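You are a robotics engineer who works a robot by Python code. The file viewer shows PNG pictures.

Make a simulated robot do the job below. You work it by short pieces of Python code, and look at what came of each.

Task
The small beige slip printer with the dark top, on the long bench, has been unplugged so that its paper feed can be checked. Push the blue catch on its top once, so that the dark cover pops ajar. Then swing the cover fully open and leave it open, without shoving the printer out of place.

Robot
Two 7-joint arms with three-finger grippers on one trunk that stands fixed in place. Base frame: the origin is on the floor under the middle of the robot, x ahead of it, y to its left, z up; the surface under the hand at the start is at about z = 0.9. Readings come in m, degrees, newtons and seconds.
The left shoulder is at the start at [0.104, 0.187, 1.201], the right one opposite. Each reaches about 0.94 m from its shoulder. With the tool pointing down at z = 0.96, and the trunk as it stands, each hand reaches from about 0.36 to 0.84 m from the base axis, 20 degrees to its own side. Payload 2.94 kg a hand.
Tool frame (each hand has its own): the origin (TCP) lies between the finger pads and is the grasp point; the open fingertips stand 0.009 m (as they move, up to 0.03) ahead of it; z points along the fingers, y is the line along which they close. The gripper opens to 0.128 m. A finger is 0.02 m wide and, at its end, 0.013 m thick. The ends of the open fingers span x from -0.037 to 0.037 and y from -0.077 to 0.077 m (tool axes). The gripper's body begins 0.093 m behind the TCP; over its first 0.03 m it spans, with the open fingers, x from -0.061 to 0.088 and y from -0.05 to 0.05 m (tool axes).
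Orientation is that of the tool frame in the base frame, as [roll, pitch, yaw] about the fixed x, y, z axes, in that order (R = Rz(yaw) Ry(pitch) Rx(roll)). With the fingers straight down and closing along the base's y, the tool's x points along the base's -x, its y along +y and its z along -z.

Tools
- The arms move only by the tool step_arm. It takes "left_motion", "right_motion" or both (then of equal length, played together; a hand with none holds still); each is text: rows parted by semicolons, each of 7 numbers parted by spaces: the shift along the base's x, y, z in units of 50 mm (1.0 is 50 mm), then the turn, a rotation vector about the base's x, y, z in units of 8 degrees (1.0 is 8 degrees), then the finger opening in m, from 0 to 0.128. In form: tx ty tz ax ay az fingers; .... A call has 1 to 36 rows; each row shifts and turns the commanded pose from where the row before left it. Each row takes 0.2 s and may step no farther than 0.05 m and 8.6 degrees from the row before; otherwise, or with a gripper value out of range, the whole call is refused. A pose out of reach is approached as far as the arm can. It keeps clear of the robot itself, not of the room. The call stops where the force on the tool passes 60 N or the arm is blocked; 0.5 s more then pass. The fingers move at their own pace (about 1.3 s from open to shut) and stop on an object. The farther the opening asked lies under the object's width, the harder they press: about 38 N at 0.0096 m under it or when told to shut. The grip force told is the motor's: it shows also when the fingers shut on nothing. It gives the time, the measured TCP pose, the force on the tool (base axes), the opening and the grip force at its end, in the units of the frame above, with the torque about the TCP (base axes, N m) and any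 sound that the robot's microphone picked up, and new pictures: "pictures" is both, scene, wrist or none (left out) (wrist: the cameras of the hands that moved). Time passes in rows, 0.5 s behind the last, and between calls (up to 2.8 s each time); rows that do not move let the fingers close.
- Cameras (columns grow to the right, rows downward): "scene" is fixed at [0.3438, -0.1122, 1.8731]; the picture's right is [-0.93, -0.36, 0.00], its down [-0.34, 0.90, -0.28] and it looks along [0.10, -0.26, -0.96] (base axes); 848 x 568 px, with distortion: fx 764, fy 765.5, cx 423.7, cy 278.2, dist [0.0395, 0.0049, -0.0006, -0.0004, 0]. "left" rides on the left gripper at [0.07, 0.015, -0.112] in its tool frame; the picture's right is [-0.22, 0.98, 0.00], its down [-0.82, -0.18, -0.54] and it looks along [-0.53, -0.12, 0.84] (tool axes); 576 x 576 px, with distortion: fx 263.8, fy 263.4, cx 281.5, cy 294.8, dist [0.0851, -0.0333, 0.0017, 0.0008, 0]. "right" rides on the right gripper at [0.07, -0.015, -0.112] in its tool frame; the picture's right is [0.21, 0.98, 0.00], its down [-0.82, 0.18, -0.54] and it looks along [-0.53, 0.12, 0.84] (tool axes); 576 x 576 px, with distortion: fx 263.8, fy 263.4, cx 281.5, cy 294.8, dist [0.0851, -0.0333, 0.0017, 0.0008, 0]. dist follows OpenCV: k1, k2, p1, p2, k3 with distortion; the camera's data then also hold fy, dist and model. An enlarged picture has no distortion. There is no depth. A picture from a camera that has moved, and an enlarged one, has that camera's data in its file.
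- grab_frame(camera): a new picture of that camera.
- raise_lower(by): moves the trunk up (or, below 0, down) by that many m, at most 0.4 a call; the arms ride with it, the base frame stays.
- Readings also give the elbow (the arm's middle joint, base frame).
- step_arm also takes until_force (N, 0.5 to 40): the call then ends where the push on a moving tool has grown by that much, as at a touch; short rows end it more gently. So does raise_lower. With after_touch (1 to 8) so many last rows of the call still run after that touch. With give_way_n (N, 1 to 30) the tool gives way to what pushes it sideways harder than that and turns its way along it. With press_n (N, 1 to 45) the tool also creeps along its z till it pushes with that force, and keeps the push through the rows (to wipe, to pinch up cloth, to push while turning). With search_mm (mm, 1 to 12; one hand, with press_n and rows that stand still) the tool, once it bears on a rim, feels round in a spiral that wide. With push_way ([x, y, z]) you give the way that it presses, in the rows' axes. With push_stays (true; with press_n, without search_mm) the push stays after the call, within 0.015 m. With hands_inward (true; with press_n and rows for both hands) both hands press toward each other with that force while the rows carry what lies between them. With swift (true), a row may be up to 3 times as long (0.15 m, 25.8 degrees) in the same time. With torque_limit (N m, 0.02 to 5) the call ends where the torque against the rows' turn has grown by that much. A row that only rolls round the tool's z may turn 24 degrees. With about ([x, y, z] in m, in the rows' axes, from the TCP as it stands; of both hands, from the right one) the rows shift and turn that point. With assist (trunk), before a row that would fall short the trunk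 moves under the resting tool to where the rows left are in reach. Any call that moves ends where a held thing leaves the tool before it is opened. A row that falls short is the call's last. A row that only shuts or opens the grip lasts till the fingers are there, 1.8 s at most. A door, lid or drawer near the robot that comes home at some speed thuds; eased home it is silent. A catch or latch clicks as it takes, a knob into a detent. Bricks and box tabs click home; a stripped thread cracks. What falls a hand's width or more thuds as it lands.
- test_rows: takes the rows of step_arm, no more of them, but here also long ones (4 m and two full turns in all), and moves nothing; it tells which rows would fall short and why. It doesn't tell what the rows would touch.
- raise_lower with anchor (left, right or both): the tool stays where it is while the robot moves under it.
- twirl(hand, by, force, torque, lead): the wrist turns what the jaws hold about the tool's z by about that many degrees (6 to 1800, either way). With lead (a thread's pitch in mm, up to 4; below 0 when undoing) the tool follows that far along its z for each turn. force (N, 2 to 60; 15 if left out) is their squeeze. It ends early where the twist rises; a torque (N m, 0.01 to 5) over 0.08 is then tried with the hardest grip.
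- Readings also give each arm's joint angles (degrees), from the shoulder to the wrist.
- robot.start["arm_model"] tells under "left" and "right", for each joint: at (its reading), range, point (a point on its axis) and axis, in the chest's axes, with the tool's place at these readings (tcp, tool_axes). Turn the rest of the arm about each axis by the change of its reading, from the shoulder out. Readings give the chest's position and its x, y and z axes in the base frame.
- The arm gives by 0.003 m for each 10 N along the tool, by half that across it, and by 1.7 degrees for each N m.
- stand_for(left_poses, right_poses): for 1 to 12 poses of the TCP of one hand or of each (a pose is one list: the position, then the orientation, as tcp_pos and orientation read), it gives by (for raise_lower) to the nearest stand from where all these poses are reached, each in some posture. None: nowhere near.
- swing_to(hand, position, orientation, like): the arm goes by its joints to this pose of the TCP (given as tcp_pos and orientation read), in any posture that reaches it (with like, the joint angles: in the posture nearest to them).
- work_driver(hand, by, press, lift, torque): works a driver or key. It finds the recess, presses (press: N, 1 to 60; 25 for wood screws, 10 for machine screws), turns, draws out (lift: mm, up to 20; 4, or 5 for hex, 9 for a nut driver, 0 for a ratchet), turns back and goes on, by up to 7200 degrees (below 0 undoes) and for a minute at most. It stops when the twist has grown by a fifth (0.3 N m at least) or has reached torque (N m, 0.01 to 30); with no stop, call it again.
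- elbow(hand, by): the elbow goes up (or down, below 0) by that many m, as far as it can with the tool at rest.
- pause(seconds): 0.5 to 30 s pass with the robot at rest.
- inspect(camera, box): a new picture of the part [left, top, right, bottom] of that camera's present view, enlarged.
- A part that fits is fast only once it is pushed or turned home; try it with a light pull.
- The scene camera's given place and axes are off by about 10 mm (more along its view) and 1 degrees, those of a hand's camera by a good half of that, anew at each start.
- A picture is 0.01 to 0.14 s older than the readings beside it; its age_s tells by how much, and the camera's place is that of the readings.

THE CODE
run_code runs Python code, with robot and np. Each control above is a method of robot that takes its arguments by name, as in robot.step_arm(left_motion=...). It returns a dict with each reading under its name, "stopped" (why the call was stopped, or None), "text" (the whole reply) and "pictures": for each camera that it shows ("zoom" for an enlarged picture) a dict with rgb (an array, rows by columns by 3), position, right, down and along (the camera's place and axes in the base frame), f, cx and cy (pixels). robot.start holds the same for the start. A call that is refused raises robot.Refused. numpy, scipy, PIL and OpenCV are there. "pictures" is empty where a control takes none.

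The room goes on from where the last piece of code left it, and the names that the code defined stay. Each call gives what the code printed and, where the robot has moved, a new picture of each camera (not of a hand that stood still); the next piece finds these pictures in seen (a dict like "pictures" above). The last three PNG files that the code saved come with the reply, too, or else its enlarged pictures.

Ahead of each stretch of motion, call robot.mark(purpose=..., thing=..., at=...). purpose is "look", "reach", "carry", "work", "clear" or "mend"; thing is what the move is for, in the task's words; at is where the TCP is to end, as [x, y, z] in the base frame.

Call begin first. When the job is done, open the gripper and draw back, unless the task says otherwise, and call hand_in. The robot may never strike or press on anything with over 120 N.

Request:
begin()

```text
The code runs in /workdir/runs/start0.
clock: 0.0
left_tcp_pos: [0.4109, -0.0462, 1.3107]
left_orientation: [179.9, 0.0, 180.0]
left_wrist_force: [0.2, 0.1, 0.2]
left_torque: [0.01, 0.0, 0.0]
left_finger_gap: 0.1281
left_grasp_force: 0.0
left_joint angles: [147.7, 47.7, -59.5, 95.1, -53.5, 113.0, -86.9]
left_elbow: [0.4004, 0.2575, 1.4024]
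right_tcp_pos: [0.347, -0.4441, 1.2721]
right_orientation: [179.8, 0.1, 179.9]
right_wrist_force: [0.4, 0.2, -0.2]
right_torque: [-0.01, -0.01, 0.02]
right_finger_gap: 0.128
right_grasp_force: 0.2
right_joint angles: [70.1, 145.9, -29.2, 103.0, 137.4, -99.8, 4.1]
right_elbow: [0.0203, -0.4461, 1.4267]
trunk travel left (down, up): [-0.392, 0.155]
chest position: [0.0582, -0.0001, 1.183]
chest axes: [[0.8708, -0.0004, -0.4917], [0.0004, 1.0, 0.0], [0.4917, -0.0002, 0.8708]]
at 0 s; pictures: scene, right, left
```

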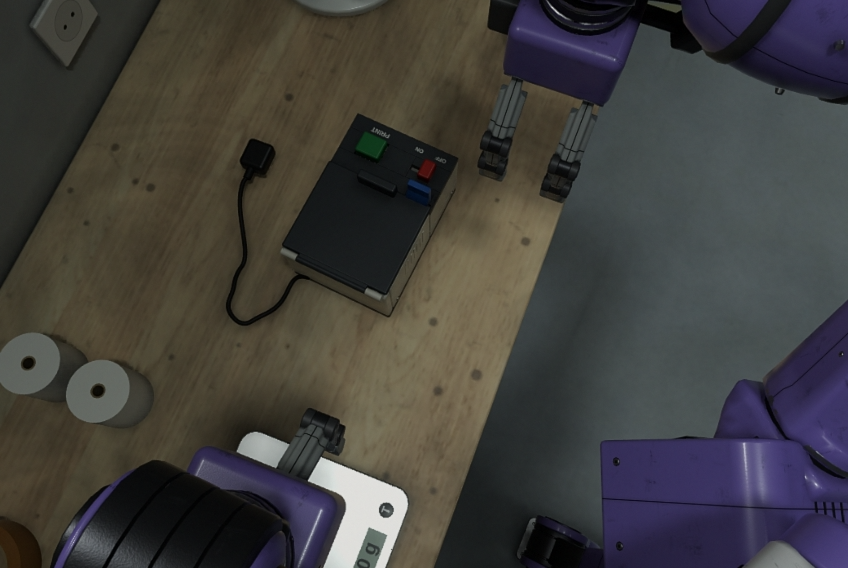

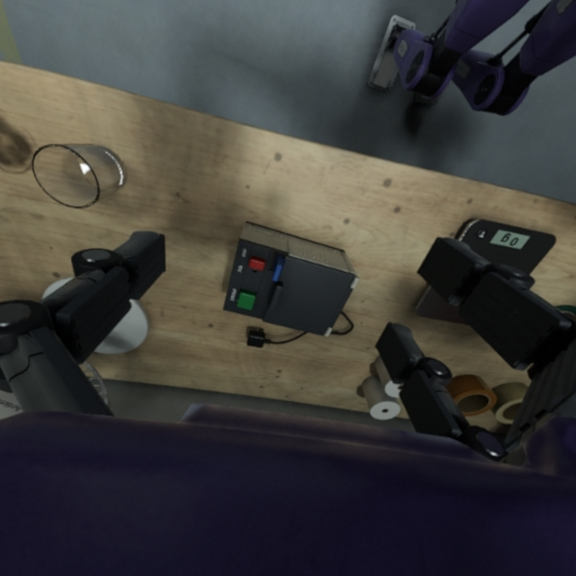

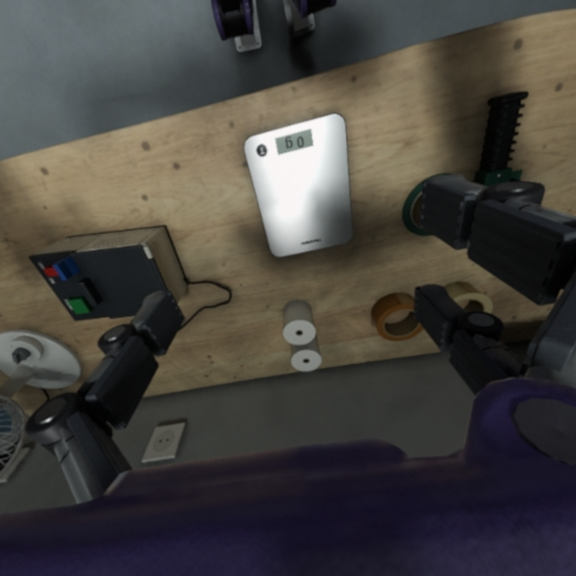

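```python
from PIL import Image
print(robot.start.keys())
P0=robot.start['pictures']
for k,v in P0.items(): print(k,{a:b for a,b in v.items() if a!='rgb'})
zs=robot.inspect(camera='scene',box=[260,100,480,330])['pictures']['zoom']
zr=robot.inspect(camera='right',box=[210,200,370,360])['pictures']['zoom']
zl=robot.inspect(camera='left',box=[20,190,200,370])['pictures']['zoom']
for n,z in (('zs',zs),('zr',zr),('zl',zl)):
    print(n,z['rgb'].shape,{a:b for a,b in z.items() if a!='rgb'})
    Image.fromarray(z['rgb']).save(n+'.png')
print(robot.start['arm_model'])
```

```text
dict_keys(['stopped', 'text', 'clock', 'left_tcp_pos', 'left_orientation', 'left_wrist_force', 'left_torque', 'left_finger_gap', 'left_grasp_force', 'left_joint angles', 'left_elbow', 'right_tcp_pos', 'right_orientation', 'right_wrist_force', 'right_torque', 'right_finger_gap', 'right_grasp_force', 'right_joint angles', 'right_elbow', 'trunk travel left (down, up)', 'chest position', 'chest axes', 'pictures', 'arm_model'])
scene {'position': array([ 0.3438, -0.1122,  1.8731]), 'right': array([-0.9333, -0.359 ,  0.    ]), 'down': array([-0.3445,  0.8958, -0.2809]), 'along': array([ 0.1008, -0.2622, -0.9597]), 'f': 764.0, 'cx': 423.7, 'cy': 278.2, 'fy': 765.5, 'dist': array([ 0.0395,  0.0049, -0.0006, -0.0004,  0.    ]), 'model': 'radial', 'age_s': 0.085}
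right {'position': array([ 0.2787, -0.4594,  1.3837]), 'right': array([-0.2123,  0.9773,  0.0013]), 'down': array([0.8217, 0.1778, 0.5415]), 'along': array([ 0.529 ,  0.116 , -0.8407]), 'f': 263.8, 'cx': 281.5, 'cy': 294.8, 'fy': 263.4, 'dist': array([ 0.0851, -0.0333,  0.0017,  0.0008,  0.    ]), 'model': 'radial', 'age_s': 0.017}
left {'position': array([ 0.3415, -0.0302,  1.4238]), 'right': array([ 2.159e-01,  9.764e-01, -5.000e-04]), 'down': array([ 0.8208, -0.1812,  0.5416]), 'along': array([ 0.5288, -0.1173, -0.8406]), 'f': 263.8, 'cx': 281.5, 'cy': 294.8, 'fy': 263.4, 'dist': array([ 0.0851, -0.0333,  0.0017,  0.0008,  0.    ]), 'model': 'radial', 'age_s': 0.043}
zs (572, 848, 3) {'position': array([ 0.3438, -0.1122,  1.8731]), 'right': array([-0.9333, -0.359 ,  0.    ]), 'down': array([-0.3445,  0.8958, -0.2809]), 'along': array([ 0.1008, -0.2622, -0.9597]), 'f': 1907.5, 'cx': 557.5, 'cy': 442.7, 'age_s': 0.085}
zr (576, 576, 3) {'position': array([ 0.2787, -0.4594,  1.3837]), 'right': array([-0.2123,  0.9773,  0.0013]), 'down': array([0.8217, 0.1778, 0.5415]), 'along': array([ 0.529 ,  0.116 , -0.8407]), 'f': 955.8, 'cx': 258.0, 'cy': 340.9, 'age_s': 0.017}
zl (576, 576, 3) {'position': array([ 0.3415, -0.0302,  1.4238]), 'right': array([ 2.159e-01,  9.764e-01, -5.000e-04]), 'down': array([ 0.8208, -0.1812,  0.5416]), 'along': array([ 0.5288, -0.1173, -0.8406]), 'f': 855.8, 'cx': 823.1, 'cy': 335.2, 'age_s': 0.043}
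{'left': {'at': [147.69, 47.66, -59.48, 95.13, -53.53, 113.0, -86.87], 'range': [[-66.0, 170.0], [-23.0, 147.0], [-147.0, 147.0], [2.0, 144.0], [-164.0, 164.0], [-115.0, 115.0], [-172.0, 172.0]], 'point': [[0.02, 0.1256, 0.0], [0.0315, 0.1868, 0.038], [0.0818, 0.2162, 0.1304], [0.1931, 0.2567, 0.3582], [0.1815, 0.1638, 0.4195], [0.1275, -0.0462, 0.4916], [0.1545, -0.0462, 0.4437]], 'axis': [[0.0, -0.9553, -0.2955], [-0.8452, -0.1579, 0.5106], [-0.4606, -0.2692, -0.8458], [0.8657, -0.3465, -0.3612], [0.2362, 0.9191, -0.3154], [0.8695, -0.055, 0.4909], [-0.4917, 0.0001, 0.8708]], 'slides': [False, False, False, False, False, False, False], 'tcp': [0.2445, -0.0463, 0.2843], 'tool_axes': [[-0.8708, 0.0004, -0.4917], [0.0004, 1.0, 0.0001], [0.4917, -0.0001, -0.8708]]}, 'right': {'at': [70.11, 145.94, -29.22, 103.05, 137.44, -99.83, 4.07], 'range': [[-66.0, 170.0], [-23.0, 147.0], [-147.0, 147.0], [2.0, 144.0], [-164.0, 164.0], [-115.0, 115.0], [-172.0, 172.0]], 'point': [[0.02, -0.1256, 0.0], [0.0403, -0.1944, 0.0136], [-0.024, -0.2689, 0.061], [-0.1535, -0.4454, 0.195], [-0.0839, -0.4595, 0.2816], [0.0922, -0.4438, 0.4263], [0.1194, -0.4437, 0.3784]], 'axis': [[0.0, -0.9553, 0.2955], [-0.3402, -0.2779, -0.8984], [-0.5886, -0.6821, 0.4339], [-0.4739, 0.726, 0.4984], [0.7709, 0.0685, 0.6333], [0.0612, -0.9976, 0.0335], [0.4931, 0.001, -0.87]], 'slides': [False, False, False, False, False, False, False], 'tcp': [0.2096, -0.4435, 0.2192], 'tool_axes': [[-0.87, 0.0013, -0.4931], [0.0006, 1.0, 0.0015], [0.4931, 0.001, -0.87]]}}
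at 0 s; pictures: zs.png, zr.png, zl.png
```

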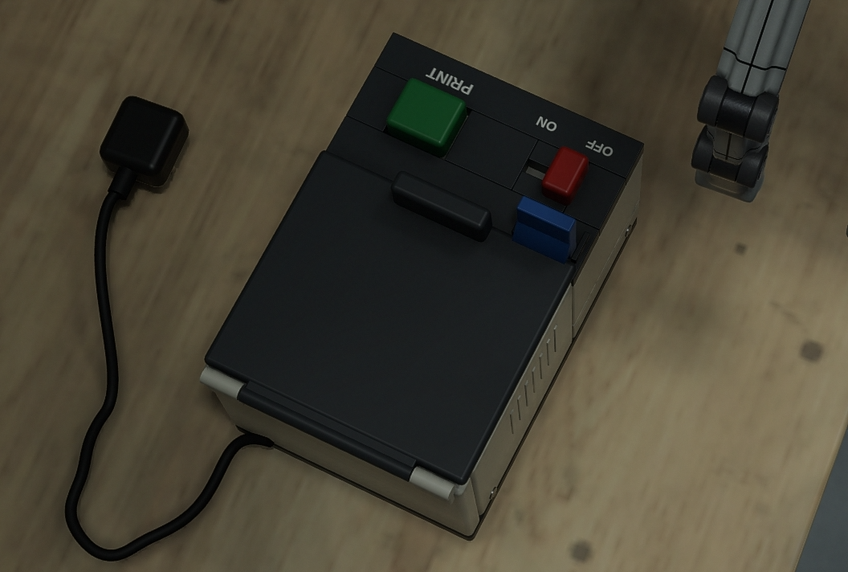

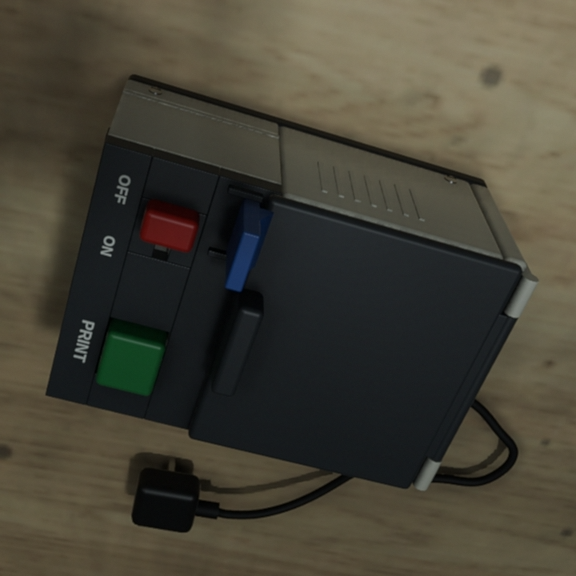

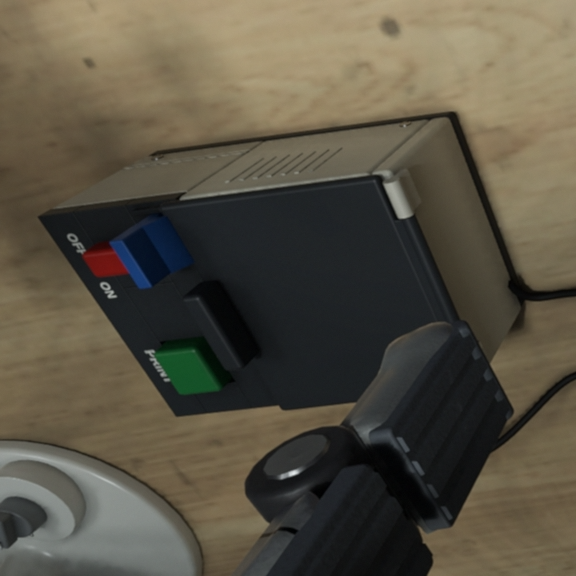

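```python
zs2=robot.inspect(camera='scene',box=[350,140,470,220])['pictures']['zoom']
zr2=robot.inspect(camera='right',box=[240,235,310,305])['pictures']['zoom']
zl2=robot.inspect(camera='left',box=[30,235,110,315])['pictures']['zoom']
def gam(a,g=0.6): return (255*(a/255.)**g).astype(np.uint8)
for n,z in (('zs',zs2),('zr',zr2),('zl',zl2)):
    print(n,z['rgb'].shape,{a:b for a,b in z.items() if a in('f','cx','cy')})
    im=Image.fromarray(gam(z['rgb']))
    if n!='zs': im=im.resize((1152,1152),Image.BICUBIC)
    im.save(n+'.png')
```

```text
zs (572, 848, 3) {'f': 5399.7, 'cx': 520.7, 'cy': 977.4}
zr (576, 576, 3) {'f': 2173.4, 'cx': 341.3, 'cy': 491.6}
zl (576, 576, 3) {'f': 1952.2, 'cx': 1794.8, 'cy': 431.7}
at 0 s; pictures: zs.png, zr.png, zl.png
```

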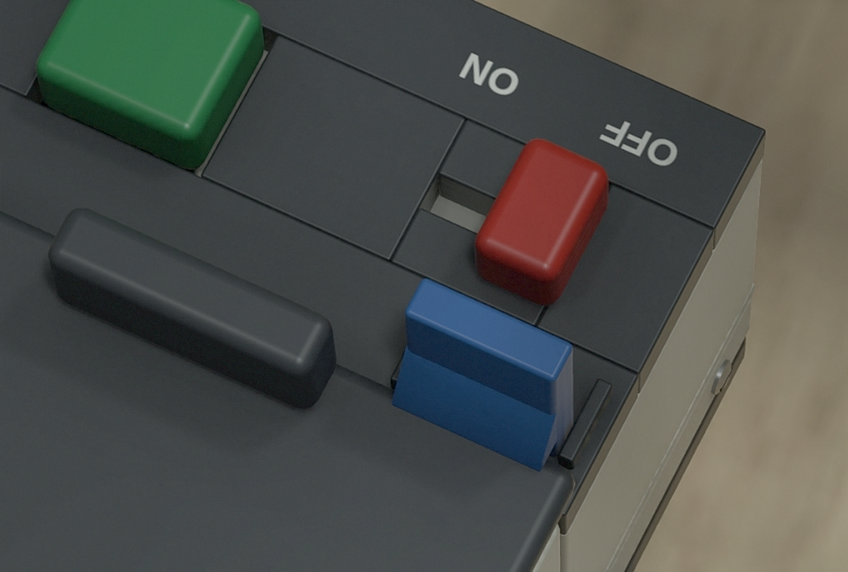

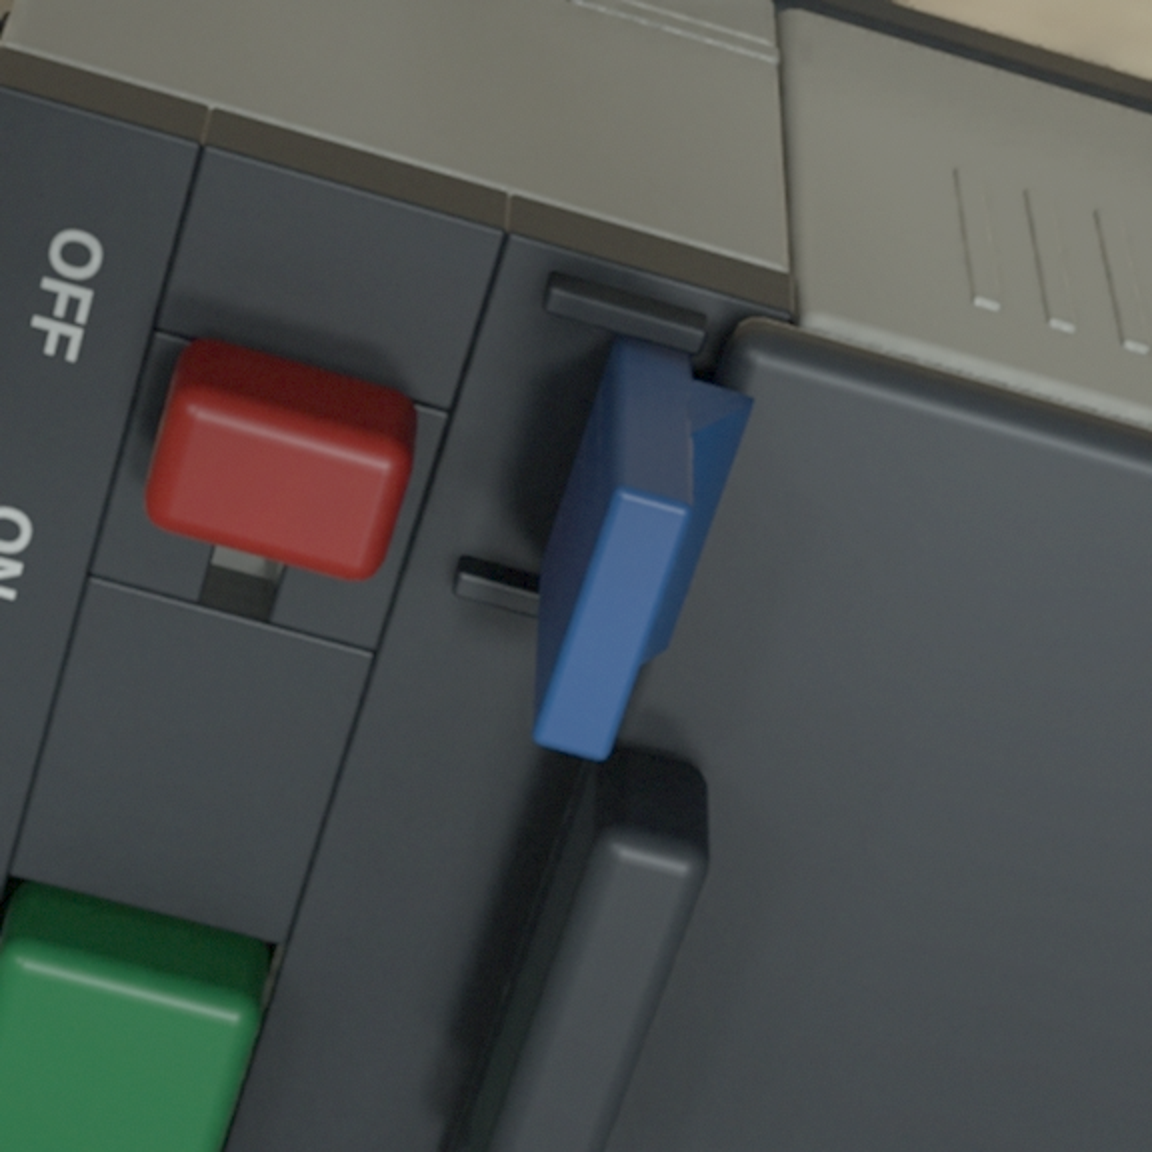

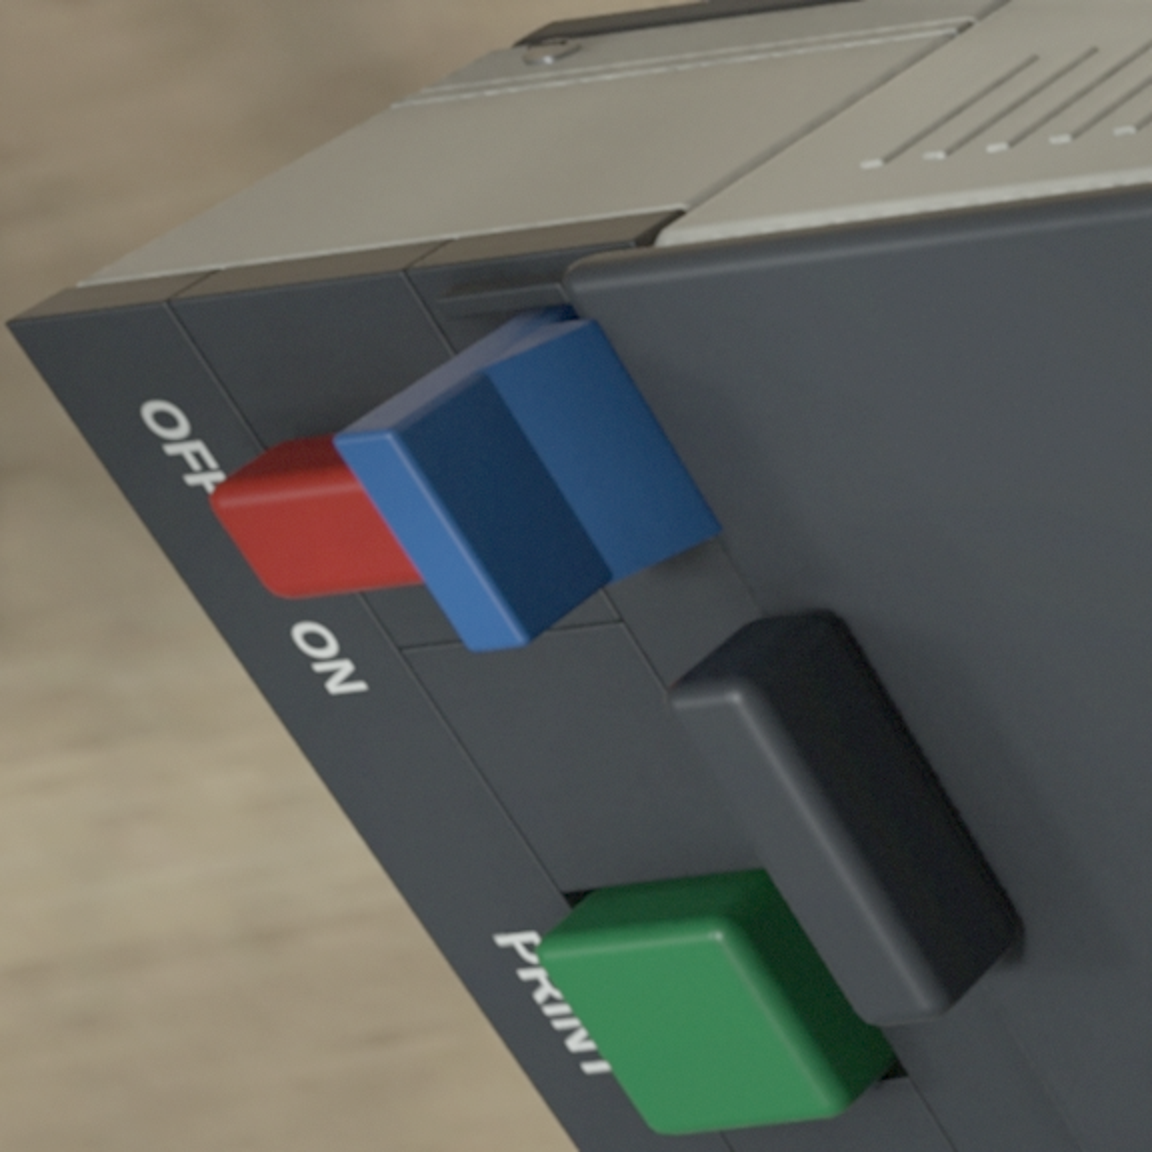

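```python
import cv2
from scipy.spatial.transform import Rotation as Rot
from scipy.optimize import least_squares
np.set_printoptions(precision=4,suppress=True,linewidth=150)
def nrm(c,u,v):
    if 'dist' in c:
        K=np.array([[c['f'],0,c['cx']],[0,c['fy'],c['cy']],[0,0,1]])
        return cv2.undistortPoints(np.array([[[u,v]]],float),K,np.array(c['dist']))[0,0]
    return np.array([(u-c['cx'])/c['f'],(v-c['cy'])/c['f']])
def Rc(c): return np.array([c['right'],c['down'],c['along']]).T
def ray(c,u,v):
    d=Rc(c)@np.r_[nrm(c,u,v),1]; return np.array(c['position']),d/np.linalg.norm(d)
def tri(obs):
    A=np.zeros((3,3));b=np.zeros(3);rs=[ray(*o) for o in obs]
    for p,d in rs:
        M=np.eye(3)-np.outer(d,d);A+=M;b+=M@p
    X=np.linalg.solve(A,b)
    return X,[round(1000*np.linalg.norm(np.cross(X-p,d)),1) for p,d in rs]
def onz(c,u,v,z):
    p,d=ray(c,u,v);return p+d*(z-p[2])/d[2]
F={
'A':[('s',zs2,573,345),('r',zr2,309,244),('l',zl2,167.5,218.5)],
'B':[('s',zs2,555,379),('r',zr2,345,252.5),('l',zl2,198,216)],
'C':[('s',zs2,424,279),('r',zr2,267,370.5),('l',zl2,235,325)],
'D':[('s',zs2,406,314),('r',zr2,303.5,379.5),('l',zl2,264,322.5)],
'E':[('s',zs2,765,128),('r',zr,107,136),('l',zl2,4,161)],
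'F':[('s',zs,393,33),('r',zr,47,395),('l',zl,176,416)],
'hook-':[('s',zs2,541,469),('r',zr2,376,200),('l',zl2,297,160.5)],
'hook+':[('s',zs2,393,404),('r',zr2,334,324),('l',zl2,361,265)],
'ramp-':[('s',zs2,555,415),('r',zr2,346,218),('l',zl2,243,186)],
'bot':[('s',zs,472,540),('r',zr,485,180),('l',zl,455,112)],
'knot':[('s',zs,581,551),('r',zr,491,76),('l',zl,390,27)],
'knot2':[('s',zs,741,248),('l',zl,89,63)],
'seam1':[('s',zs2,714,228),('r',zr2,100.5,72.5),('l',zl2,84,150)],
'seam2':[('s',zs2,637,373),('r',zr2,253,116),('l',zl2,202.5,135)],
'seam3':[('s',zs2,465,119),('r',zr2,45,288),('l',zl2,200,325)],
'seam4':[('s',zs2,390,259),('r',zr2,187,326.5),('l',zl2,311,311)],
'red-+':[('s',zs2,548,266),('r',zr2,196,232)],
'red--':[('r',zr2,98,204),('l',zl2,113,250)],
'green-+':[('s',zs2,187,126),('r',zr2,119,509),('l',zl2,359,467)],
'grip-+':[('s',zs2,299,361),('r',zr2,345,434),('l',zl2,368,347)],
'covc-+':[('s',zs,466,484),('r',zr,523,267),('l',zl,378,177)],
'covc--':[('s',zs2,572,475),('r',zr2,371,161),('l',zl2,283,136)],
'covc+-':[('s',zs,322,152),('r',zr,189,436)],
'covc++':[('s',zs,205,362),('r',zr,411,488)],
'hinge-':[('s',zs,433,482),('r',zr,521,298),('l',zl,400,199)],
'hinge+':[('s',zs,221,381),('r',zr,427,475)],
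'k3':[('s',P0['scene'],476,375),('r',P0['right'],385.5,183),('l',P0['left'],146,146)],
'k4':[('s',P0['scene'],525,241),('r',P0['right'],278,157),('l',P0['left'],45,171)],
'roll1':[('s',P0['scene'],98,391),('l',P0['left'],299,333)],
'roll2':[('s',P0['scene'],28,363),('l',P0['left'],306,360.5),('r',P0['right'],384,410.5)],
'T':[('s',P0['scene'],386,510),('l',P0['left'],262,151),('r',P0['right'],482,234)],
}
for k,o in F.items():
    print(k,*tri([x[1:] for x in o]))
def BA(F,sig):
    cams=list(sig);names=list(F)
    X0=np.array([tri([x[1:] for x in F[k]])[0] for k in names])
    def res(p):
        r=[]
        cp={c:p[6*i:6*i+6] for i,c in enumerate(cams)}
        X=p[6*len(cams):].reshape(-1,3)
        for c in cams: r+=list(cp[c][:3]/sig[c][0])+list(cp[c][3:]/np.radians(sig[c][1]))
        for k,x in zip(names,X):
            for cn,c,u,v in F[k]:
                R=Rc(c);q=Rot.from_rotvec(cp[cn][3:]).as_matrix().T@(R.T@(x-c['position'])-cp[cn][:3])
                s=max(1.5/c['f'],0.0003 if cn=='s' else 0.0008)
                r+=list((q[:2]/q[2]-nrm(c,u,v))/s)
        return np.array(r)
    s=least_squares(res,np.r_[np.zeros(6*len(cams)),X0.ravel()],loss='soft_l1',x_scale=0.01)
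    p=s.x
    return {c:p[6*i:6*i+6] for i,c in enumerate(cams)},dict(zip(names,p[6*len(cams):].reshape(-1,3))),s
cp,X,s=BA(F,{'s':(0.007,0.6),'r':(0.0035,0.35),'l':(0.0035,0.35)})
print(cp,np.sqrt(np.mean(s.fun**2)))
for k in X: print(k,X[k])
```

```text
A [ 0.4568 -0.4356  1.0305] [np.float64(14.1), np.float64(10.0), np.float64(4.9)]
B [ 0.4575 -0.4288  1.0302] [np.float64(14.2), np.float64(10.1), np.float64(4.9)]
C [ 0.4845 -0.438   1.0302] [np.float64(14.0), np.float64(10.2), np.float64(4.4)]
D [ 0.485  -0.4309  1.0304] [np.float64(14.0), np.float64(10.2), np.float64(4.5)]
E [ 0.4444 -0.5002  0.9936] [np.float64(15.2), np.float64(12.0), np.float64(3.9)]
F [ 0.5868 -0.5127  0.9919] [np.float64(14.2), np.float64(11.1), np.float64(3.5)]
hook- [ 0.4574 -0.4224  1.0046] [np.float64(14.2), np.float64(9.8), np.float64(5.2)]
hook+ [ 0.4857 -0.4247  1.004 ] [np.float64(14.2), np.float64(9.9), np.float64(5.0)]
ramp- [ 0.4573 -0.4284  1.0155] [np.float64(14.1), np.float64(9.9), np.float64(5.0)]
bot [ 0.4617 -0.2998  0.8991] [np.float64(14.2), np.float64(8.4), np.float64(7.0)]
knot [ 0.4064 -0.3155  0.898 ] [np.float64(13.9), np.float64(7.7), np.float64(7.2)]
knot2 [ 0.3915 -0.5393  0.8492] [np.float64(3.1), np.float64(3.1)]
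seam1 [ 0.4467 -0.4789  0.9951] [np.float64(14.4), np.float64(10.2), np.float64(4.8)]
seam2 [ 0.4493 -0.4485  0.9954] [np.float64(14.3), np.float64(10.0), np.float64(5.0)]
seam3 [ 0.4955 -0.4832  0.9941] [np.float64(14.3), np.float64(10.6), np.float64(4.2)]
seam4 [ 0.4978 -0.4533  0.9945] [np.float64(14.4), np.float64(10.3), np.float64(4.6)]
red-+ [ 0.4643 -0.4542  1.0275] [np.float64(11.4), np.float64(11.4)]
red-- [ 0.4631 -0.4667  1.0096] [np.float64(2.2), np.float64(2.2)]
green-+ [ 0.5387 -0.4603  1.0037] [np.float64(14.3), np.float64(10.5), np.float64(4.2)]
grip-+ [ 0.4999 -0.4196  1.0219] [np.float64(14.3), np.float64(10.2), np.float64(4.8)]
covc-+ [ 0.4616 -0.3036  1.0009] [np.float64(13.7), np.float64(8.9), np.float64(6.2)]
covc-- [ 0.452  -0.4248  1.0009] [np.float64(14.4), np.float64(10.2), np.float64(5.0)]
covc+- [ 0.5883 -0.4366  1.0087] [np.float64(11.7), np.float64(11.7)]
covc++ [ 0.5959 -0.317   1.0114] [np.float64(11.4), np.float64(11.4)]
hinge- [ 0.4765 -0.2987  1.0007] [np.float64(13.9), np.float64(8.4), np.float64(6.6)]
hinge+ [ 0.5852 -0.3114  1.0117] [np.float64(11.0), np.float64(11.0)]
k3 [ 0.331  -0.2719  0.8959] [np.float64(12.3), np.float64(5.5), np.float64(7.6)]
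k4 [ 0.3309 -0.4616  0.8985] [np.float64(15.1), np.float64(8.7), np.float64(7.2)]
roll1 [ 0.7629 -0.0868  0.9353] [np.float64(6.4), np.float64(6.4)]
roll2 [ 0.8286 -0.0825  0.97  ] [np.float64(13.7), np.float64(6.4), np.float64(7.7)]
T [ 0.376  -0.0788  0.9182] [np.float64(11.9), np.float64(7.9), np.float64(5.6)]
{'s': array([ 0.0033,  0.013 ,  0.0021, -0.0089, -0.0014,  0.0029]), 'r': array([-0.0023,  0.0029, -0.0003,  0.0025, -0.0003, -0.    ]), 'l': array([ 0.0003, -0.0012, -0.0001, -0.0005,  0.0004,  0.0026])} 0.4853423911908974
A [ 0.4539 -0.4293  1.028 ]
B [ 0.4546 -0.4226  1.0276]
C [ 0.4813 -0.4316  1.0284]
D [ 0.4819 -0.4245  1.0284]
E [ 0.4418 -0.4936  0.9922]
F [ 0.5815 -0.5049  0.9929]
hook- [ 0.4547 -0.4162  1.0017]
hook+ [ 0.4827 -0.4184  1.0017]
ramp- [ 0.4545 -0.4222  1.0127]
bot [ 0.4599 -0.2936  0.8931]
knot [ 0.4044 -0.3093  0.8911]
knot2 [ 0.3829 -0.4983  0.8927]
seam1 [ 0.4436 -0.4724  0.9929]
seam2 [ 0.4465 -0.4422  0.9927]
seam3 [ 0.4918 -0.4763  0.993 ]
seam4 [ 0.4945 -0.4467  0.9928]
red-+ [ 0.4659 -0.4492  1.0079]
red-- [ 0.4643 -0.4685  1.0073]
green-+ [ 0.5347 -0.4535  1.0029]
grip-+ [ 0.4969 -0.4133  1.0199]
covc-+ [ 0.4596 -0.2973  0.9967]
covc-- [ 0.4493 -0.4185  0.9981]
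covc+- [ 0.5887 -0.4303  0.997 ]
covc++ [ 0.598  -0.3086  0.9981]
hinge- [ 0.4745 -0.2925  0.9969]
hinge+ [ 0.5873 -0.3028  0.998 ]
k3 [ 0.3284 -0.2651  0.8871]
k4 [ 0.3281 -0.4564  0.8915]
roll1 [ 0.7342 -0.0767  0.9703]
roll2 [ 0.8268 -0.0772  0.9673]
T [ 0.3744 -0.0701  0.9095]
at 0 s; pictures: none, as the robot has not moved
```

```python
for n,uv in (('glass base',(103,167)),('fan base',(97,316))):
    print(n,onz(P0['right'],*uv,0.893))
for z in (0.98,1.0,1.02,1.04): print('glass rim',onz(P0['right'],66,175,z))
fs=robot.inspect(camera='scene',box=[455,90,605,210])['pictures']['zoom']
fr=robot.inspect(camera='right',box=[350,220,530,400])['pictures']['zoom']
fr1=robot.inspect(camera='right',box=[50,210,190,350])['pictures']['zoom']
for n,z in (('zs',fs),('zr',fr),('zl',fr1)):
    print(n,z['rgb'].shape,{a:b for a,b in z.items() if a in('f','cx','cy')})
    im=Image.fromarray(gam(z['rgb'],0.5))
    if n!='zs': im=im.resize((1152,1152),Image.BICUBIC)
    im.save(n+'.png')
```

```text
glass base [ 0.4053 -0.7303  0.893 ]
fan base [ 0.7306 -0.7865  0.893 ]
glass rim [ 0.4046 -0.7315  0.98  ]
glass rim [ 0.3983 -0.7181  1.    ]
glass rim [ 0.3921 -0.7046  1.02  ]
glass rim [ 0.3859 -0.6911  1.04  ]
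zs (572, 848, 3) {'f': 3655.6, 'cx': -83.5, 'cy': 896.2}
zr (576, 576, 3) {'f': 856.2, 'cx': -205.5, 'cy': 240.5}
zl (576, 576, 3) {'f': 1099.0, 'cx': 938.7, 'cy': 348.9}
at 0 s; pictures: zs.png, zr.png, zl.png
```

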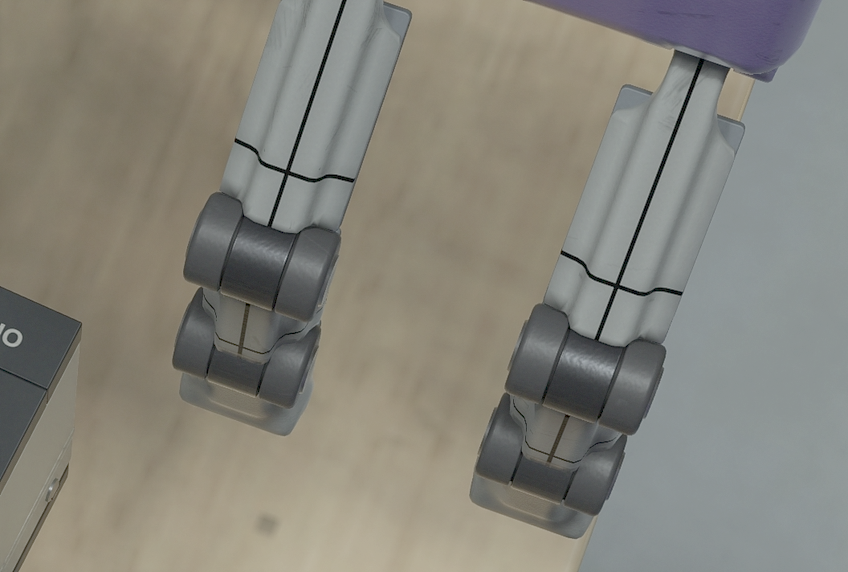

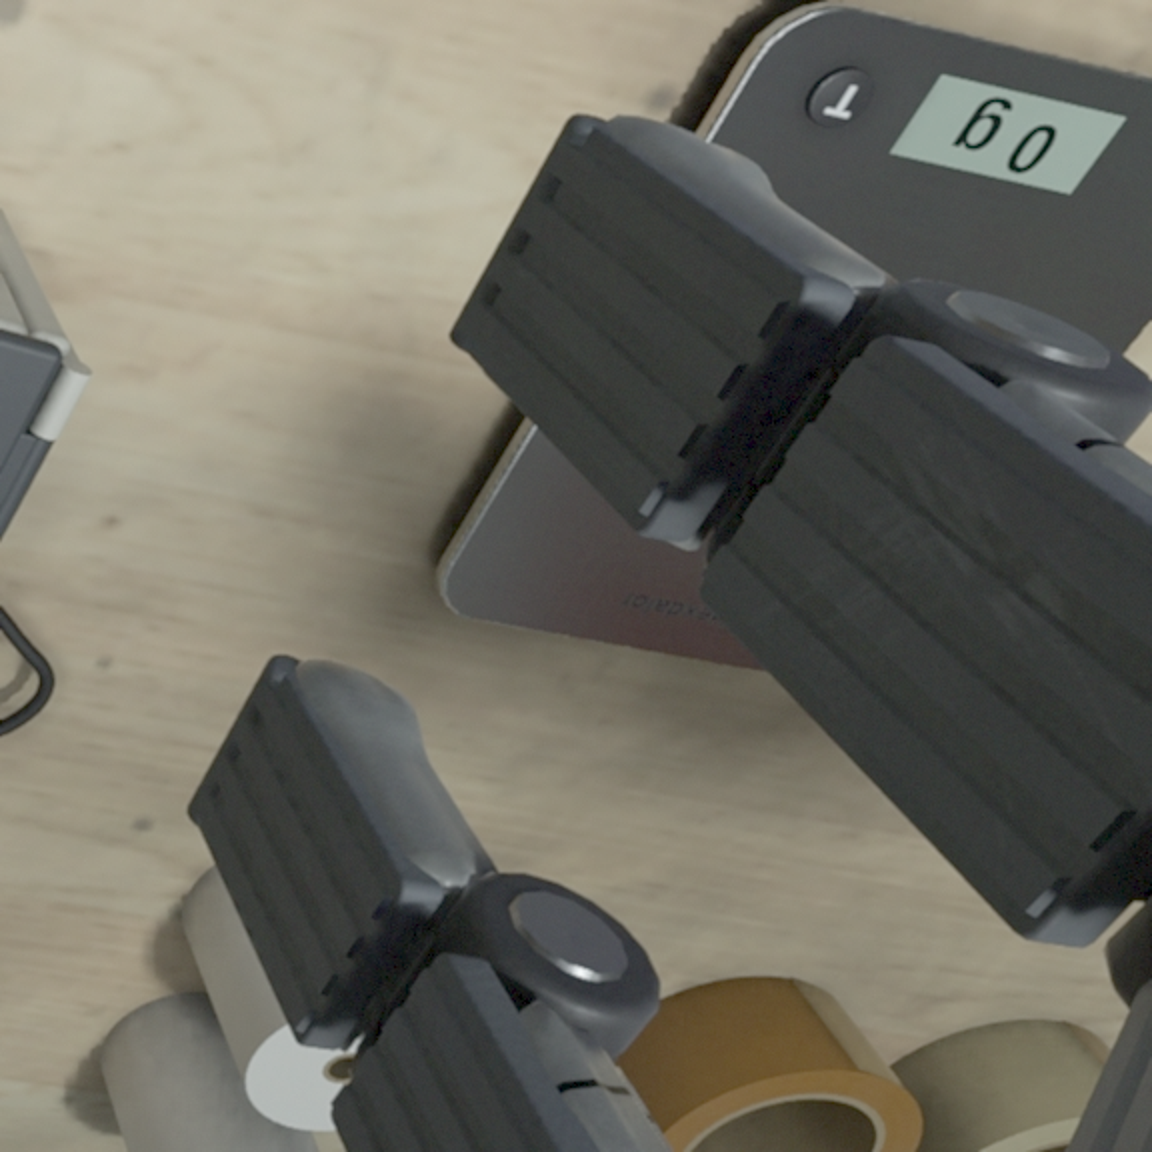

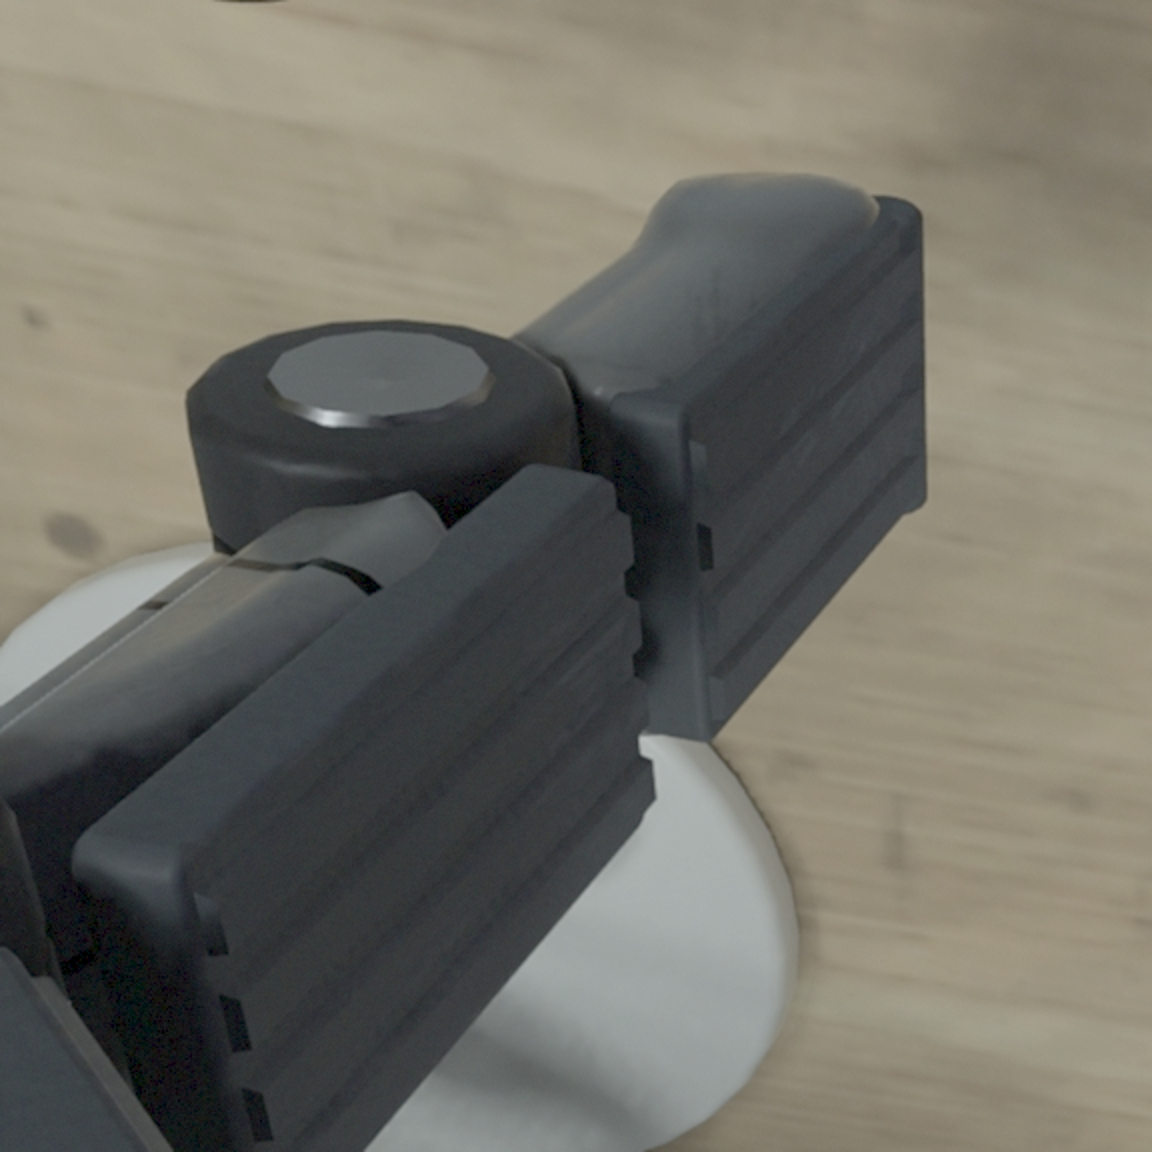

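```python
st=robot.start
def pose(r,h='right'): return np.array(r[h+'_tcp_pos']),Rot.from_euler('xyz',r[h+'_orientation'],degrees=True)
p0,R0=pose(st)
TIP=[((0.037,0.064,0.009),fr,286,58.5),((0.017,0.064,0.009),fr,224.5,169),((-0.017,0.064,0.009),fr,135.5,329),((-0.037,0.064,0.009),fr,93.5,406),((0.01,-0.064,0.009),fr1,461,101.5),((-0.01,-0.064,0.009),fr1,463.5,251.5)]
for t,c,u,v in TIP:
    p,d=ray(c,u,v);p=R0.inv().apply(p-p0);d=R0.inv().apply(d)
    print(t,p+d*(0.009-p[2])/d[2])
yaw=np.radians(-4.7)
U=np.array([np.cos(yaw),np.sin(yaw),0]);V=np.array([-np.sin(yaw),np.cos(yaw),0]);Z=np.array([0,0,1.])
O=np.r_[X['E'][:2],0]
def W(u,v,z): return O+u*U+v*V+z*Z
def L(p): return np.array([(p-O)@U,(p-O)@V,p[2]])
for k in X: print(k,L(X[k]))
def Rt(tilt): return Rot.from_rotvec(U*np.radians(tilt))*Rot.from_matrix(np.array([-U,V,-Z]).T)
def rows_from(path,start):
    p,R=start;out=[]
    for q,S,g in path:
        out.append(' '.join('%.4f'%x for x in np.r_[(q-p)/0.05,np.degrees((S*R.inv()).as_rotvec())/8,g]));p,R=q,S
    return '; '.join(out)
PAD=np.array([-0.027,0.064,0.009])
hover=W(0.019,0.086,1.062)-Rt(0).apply(PAD)
print(hover,Rt(45).apply([0,0,1]))
path=[(hover,Rt(0),0.128),(hover-0.045*Z,Rt(0),0.128),(hover+0.03*Z,Rt(0),0.128),(W(0.07,0.0,1.10),Rt(50),0.06),(W(0.07,0.07,1.06),Rt(50),0.06),(W(0.07,0.15,1.13),Rt(30),0.06),(W(0.07,0.26,1.12),Rt(0),0.06),(W(0.07,0.26,1.22),Rt(0),0.06)]
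print(robot.test_rows(right_motion=rows_from(path,(p0,R0)))['text'])
```

```text
(0.037, 0.064, 0.009) [0.0391 0.0652 0.009 ]
(0.017, 0.064, 0.009) [0.0203 0.0651 0.009 ]
(-0.017, 0.064, 0.009) [-0.0128  0.065   0.009 ]
(-0.037, 0.064, 0.009) [-0.032   0.0651  0.009 ]
(0.01, -0.064, 0.009) [ 0.0135 -0.0591  0.009 ]
(-0.01, -0.064, 0.009) [-0.0062 -0.0591  0.009 ]
A [0.0068 0.0651 1.028 ]
B [0.007  0.0719 1.0276]
C [0.0343 0.0651 1.0284]
D [0.0343 0.0722 1.0284]
E [0.     0.     0.9922]
F [0.1401 0.0002 0.9929]
hook- [0.0065 0.0782 1.0017]
hook+ [0.0346 0.0783 1.0017]
ramp- [0.0068 0.0722 1.0127]
bot [0.0016 0.2008 0.8931]
knot [-0.0524  0.1806  0.8911]
knot2 [-0.0583 -0.0095  0.8927]
seam1 [0.0001 0.0213 0.9929]
seam2 [0.0005 0.0516 0.9927]
seam3 [0.0484 0.0214 0.993 ]
seam4 [0.0487 0.0511 0.9928]
red-+ [0.0203 0.0462 1.0079]
red-- [0.0203 0.0269 1.0073]
green-+ [0.0893 0.0476 1.0029]
grip-+ [0.0483 0.0846 1.0199]
covc-+ [0.0016 0.1971 0.9967]
covc-- [0.0014 0.0755 0.9981]
covc+- [0.1412 0.0752 0.997 ]
covc++ [0.1405 0.1972 0.9981]
hinge- [0.0161 0.2031 0.9969]
hinge+ [0.1294 0.2021 0.998 ]
k3 [-0.1317  0.2185  0.8871]
k4 [-0.1164  0.0278  0.8915]
roll1 [0.2573 0.4395 0.9703]
roll2 [0.3496 0.4466 0.9673]
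T [-0.1018  0.4166  0.9095]
[ 0.4356 -0.4711  1.071 ] [ 0.0579  0.7047 -0.7071]
right hand would fall short: row 7, 8 (row 7: the arm would meet the robot's body; short by 0.018 m and 5.0 degrees; another posture of the arm reaches the last pose; with assist the robot looks for a place from which the rows are in reach)
at 0 s; pictures: scene
```

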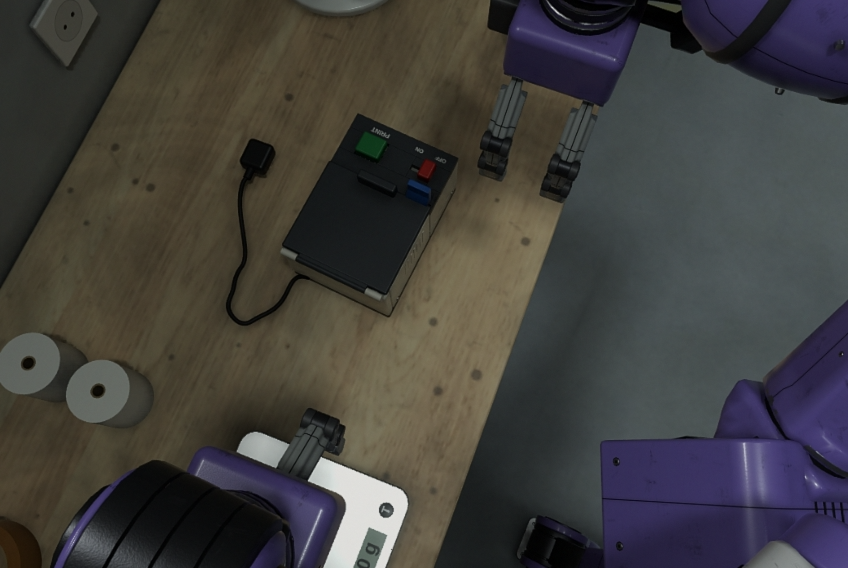

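```python
for tl in (10,20,30):
  for ve in (0.26,0.30):
    path=[(hover,Rt(0),0.128),(hover-0.045*Z,Rt(0),0.128),(hover+0.03*Z,Rt(0),0.128),(W(0.07,0.0,1.10),Rt(65),0.06),(W(0.07,0.07,1.06),Rt(65),0.06),(W(0.07,0.15,1.13),Rt(40),0.06),(W(0.07,ve,1.12),Rt(tl),0.06),(W(0.07,ve-0.05,1.22),Rt(tl),0.06)]
    print(tl,ve,robot.test_rows(right_motion=rows_from(path,(p0,R0)))['text'])
```

```text
10 0.26 right hand would fall short: row 8 (row 8: the arm would meet the robot's body; short by 0.071 m and 0.0 degrees; another posture of the arm reaches the last pose; with assist the robot looks for a place from which the rows are in reach)
10 0.3 right hand would fall short: row 7, 8 (row 7: the arm would meet the robot's body; short by 0.008 m and 2.0 degrees; another posture of the arm reaches the last pose; with assist the robot looks for a place from which the rows are in reach)
20 0.26 right hand would fall short: row 8 (row 8: the arm would meet the robot's body; short by 0.025 m and 0.0 degrees; another posture of the arm reaches the last pose; with assist the robot looks for a place from which the rows are in reach)
20 0.3 right hand would fall short: row 8 (row 8: the arm would meet the robot's body; short by 0.036 m and 0.0 degrees; another posture of the arm reaches the last pose; with assist the robot looks for a place from which the rows are in reach)
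30 0.26 every row is in reach
30 0.3 every row is in reach
at 0 s; pictures: scene
```

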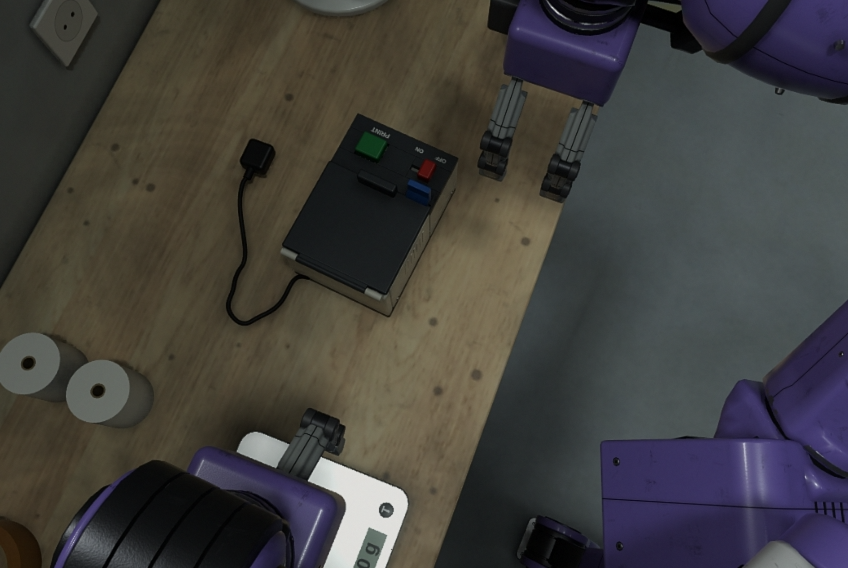

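```python
from scipy.spatial.transform import Slerp
def lin(a,b,n,g0,g1=None,ease=True):
    g1=g0 if g1 is None else g1
    sl=Slerp([0,1],Rot.concatenate([a[1],b[1]]));out=[]
    for i in range(1,n+1):
        t=i/n
        if ease: t=t*t*(3-2*t)
        out.append((a[0]+(b[0]-a[0])*t,sl(t),g0+(g1-g0)*t))
    return out
robot.mark(purpose='reach',thing='blue catch',at=hover.tolist())
r1=robot.step_arm(right_motion=rows_from(lin((p0,R0),(hover,Rt(0)),9,0.128),(p0,R0)),pictures='both')
cmd=(hover,Rt(0))
print(r1['text'])
def proj(c,x):
    q=Rc(c).T@(x-c['position'])
    if 'dist' in c:
        K=np.array([[c['f'],0,c['cx']],[0,c['fy'],c['cy']],[0,0,1]])
        return cv2.projectPoints(q[None],np.zeros(3),np.zeros(3),K,np.array(c['dist']))[0][0,0]
    return np.array([c['cx'],c['cy']])+c['f']*q[:2]/q[2]
for k in 'ABCDEF': print(k,proj(r1['pictures']['right'],X[k]))
```

```text
clock: 2.2
left_tcp_pos: [0.4107, -0.0461, 1.3109]
left_orientation: [179.9, 0.0, 180.0]
left_wrist_force: [-0.5, -0.2, 0.1]
left_torque: [-0.02, 0.04, 0.01]
left_finger_gap: 0.1281
left_grasp_force: 0.1
left_joint angles: [147.6, 47.7, -59.5, 95.2, -53.6, 112.9, -86.9]
left_elbow: [0.4004, 0.2575, 1.4024]
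right_tcp_pos: [0.4372, -0.4712, 1.0701]
right_orientation: [-180.0, -0.4, 175.6]
right_wrist_force: [-0.3, -1.3, 0.3]
right_torque: [0.01, 0.01, -0.01]
right_finger_gap: 0.128
right_grasp_force: 0.1
right_joint angles: [68.2, 125.9, -43.9, 109.2, 117.7, -79.9, 16.4]
right_elbow: [0.1075, -0.5158, 1.3538]
right joints allow a turn about the tool's z of: [170.0, -190.0]
trunk travel left (down, up): [-0.392, 0.155]
chest position: [0.0574, 0.0003, 1.1853]
chest axes: [[0.8712, 0.0, -0.491], [0.0, 1.0, -0.0001], [0.491, 0.0001, 0.8712]]
A [339.6874 289.0777]
B [348.9665 290.8027]
C [327.1771 320.7389]
D [336.4699 322.46  ]
E [251.0572 240.6757]
F [229.3408 368.6737]
at 2 s; pictures: scene, right
```

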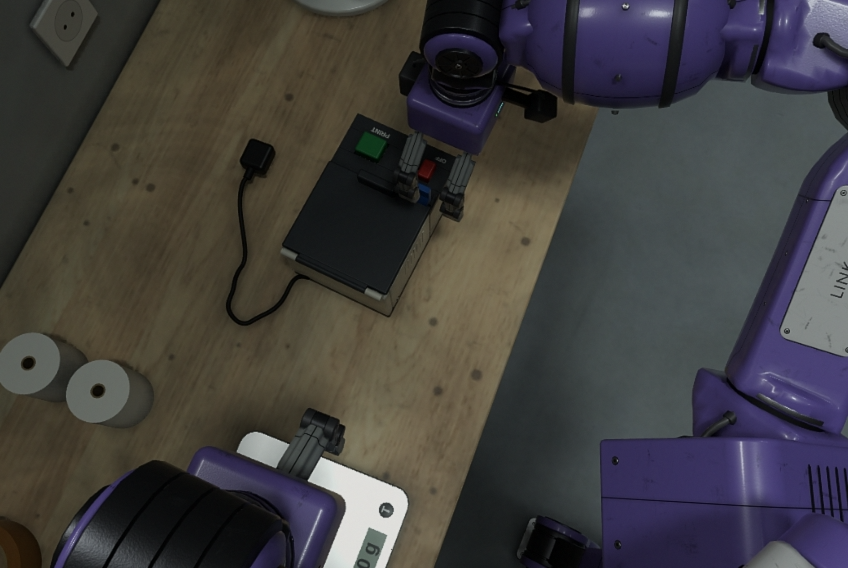

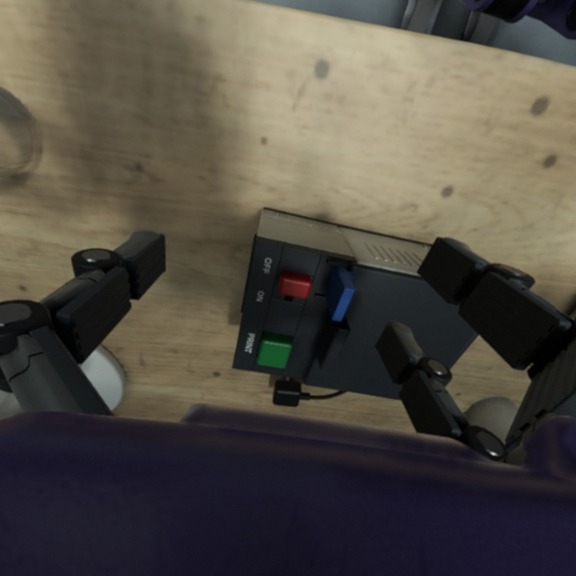

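```python
a=robot.inspect(camera='right',box=[270,245,370,345]);h1=a['pictures']['zoom']
print(a['text'][:600])
h2=robot.inspect(camera='right',box=[220,195,430,405])['pictures']['zoom']
h3=robot.inspect(camera='scene',box=[365,140,485,230])['pictures']['zoom']
def show(*zz,g=0.6):
    for i,z in enumerate(zz):
        print(i,z['rgb'].shape,{a:b for a,b in z.items() if a in('f','cx','cy','position')})
        im=Image.fromarray(gam(z['rgb'],g))
        if im.size[0]==576: im=im.resize((1152,1152),Image.BICUBIC)
        im.save('v%d.png'%i)
show(h1,h2,h3)
print(r1['pictures']['right']['position'])
```

```text
5.77 times; it has an f, cx and cy of its own
0 (576, 576, 3) {'position': array([ 0.3673, -0.4813,  1.1813]), 'f': 1521.4, 'cx': 68.2, 'cy': 286.9}
1 (576, 576, 3) {'position': array([ 0.3673, -0.4813,  1.1813]), 'f': 733.1, 'cx': 171.5, 'cy': 274.5}
2 (572, 848, 3) {'position': array([ 0.3438, -0.1122,  1.8731]), 'f': 4875.1, 'cx': 415.6, 'cy': 878.5}
[ 0.3673 -0.4813  1.1813]
at 2 s; pictures: v0.png, v1.png, v2.png
```

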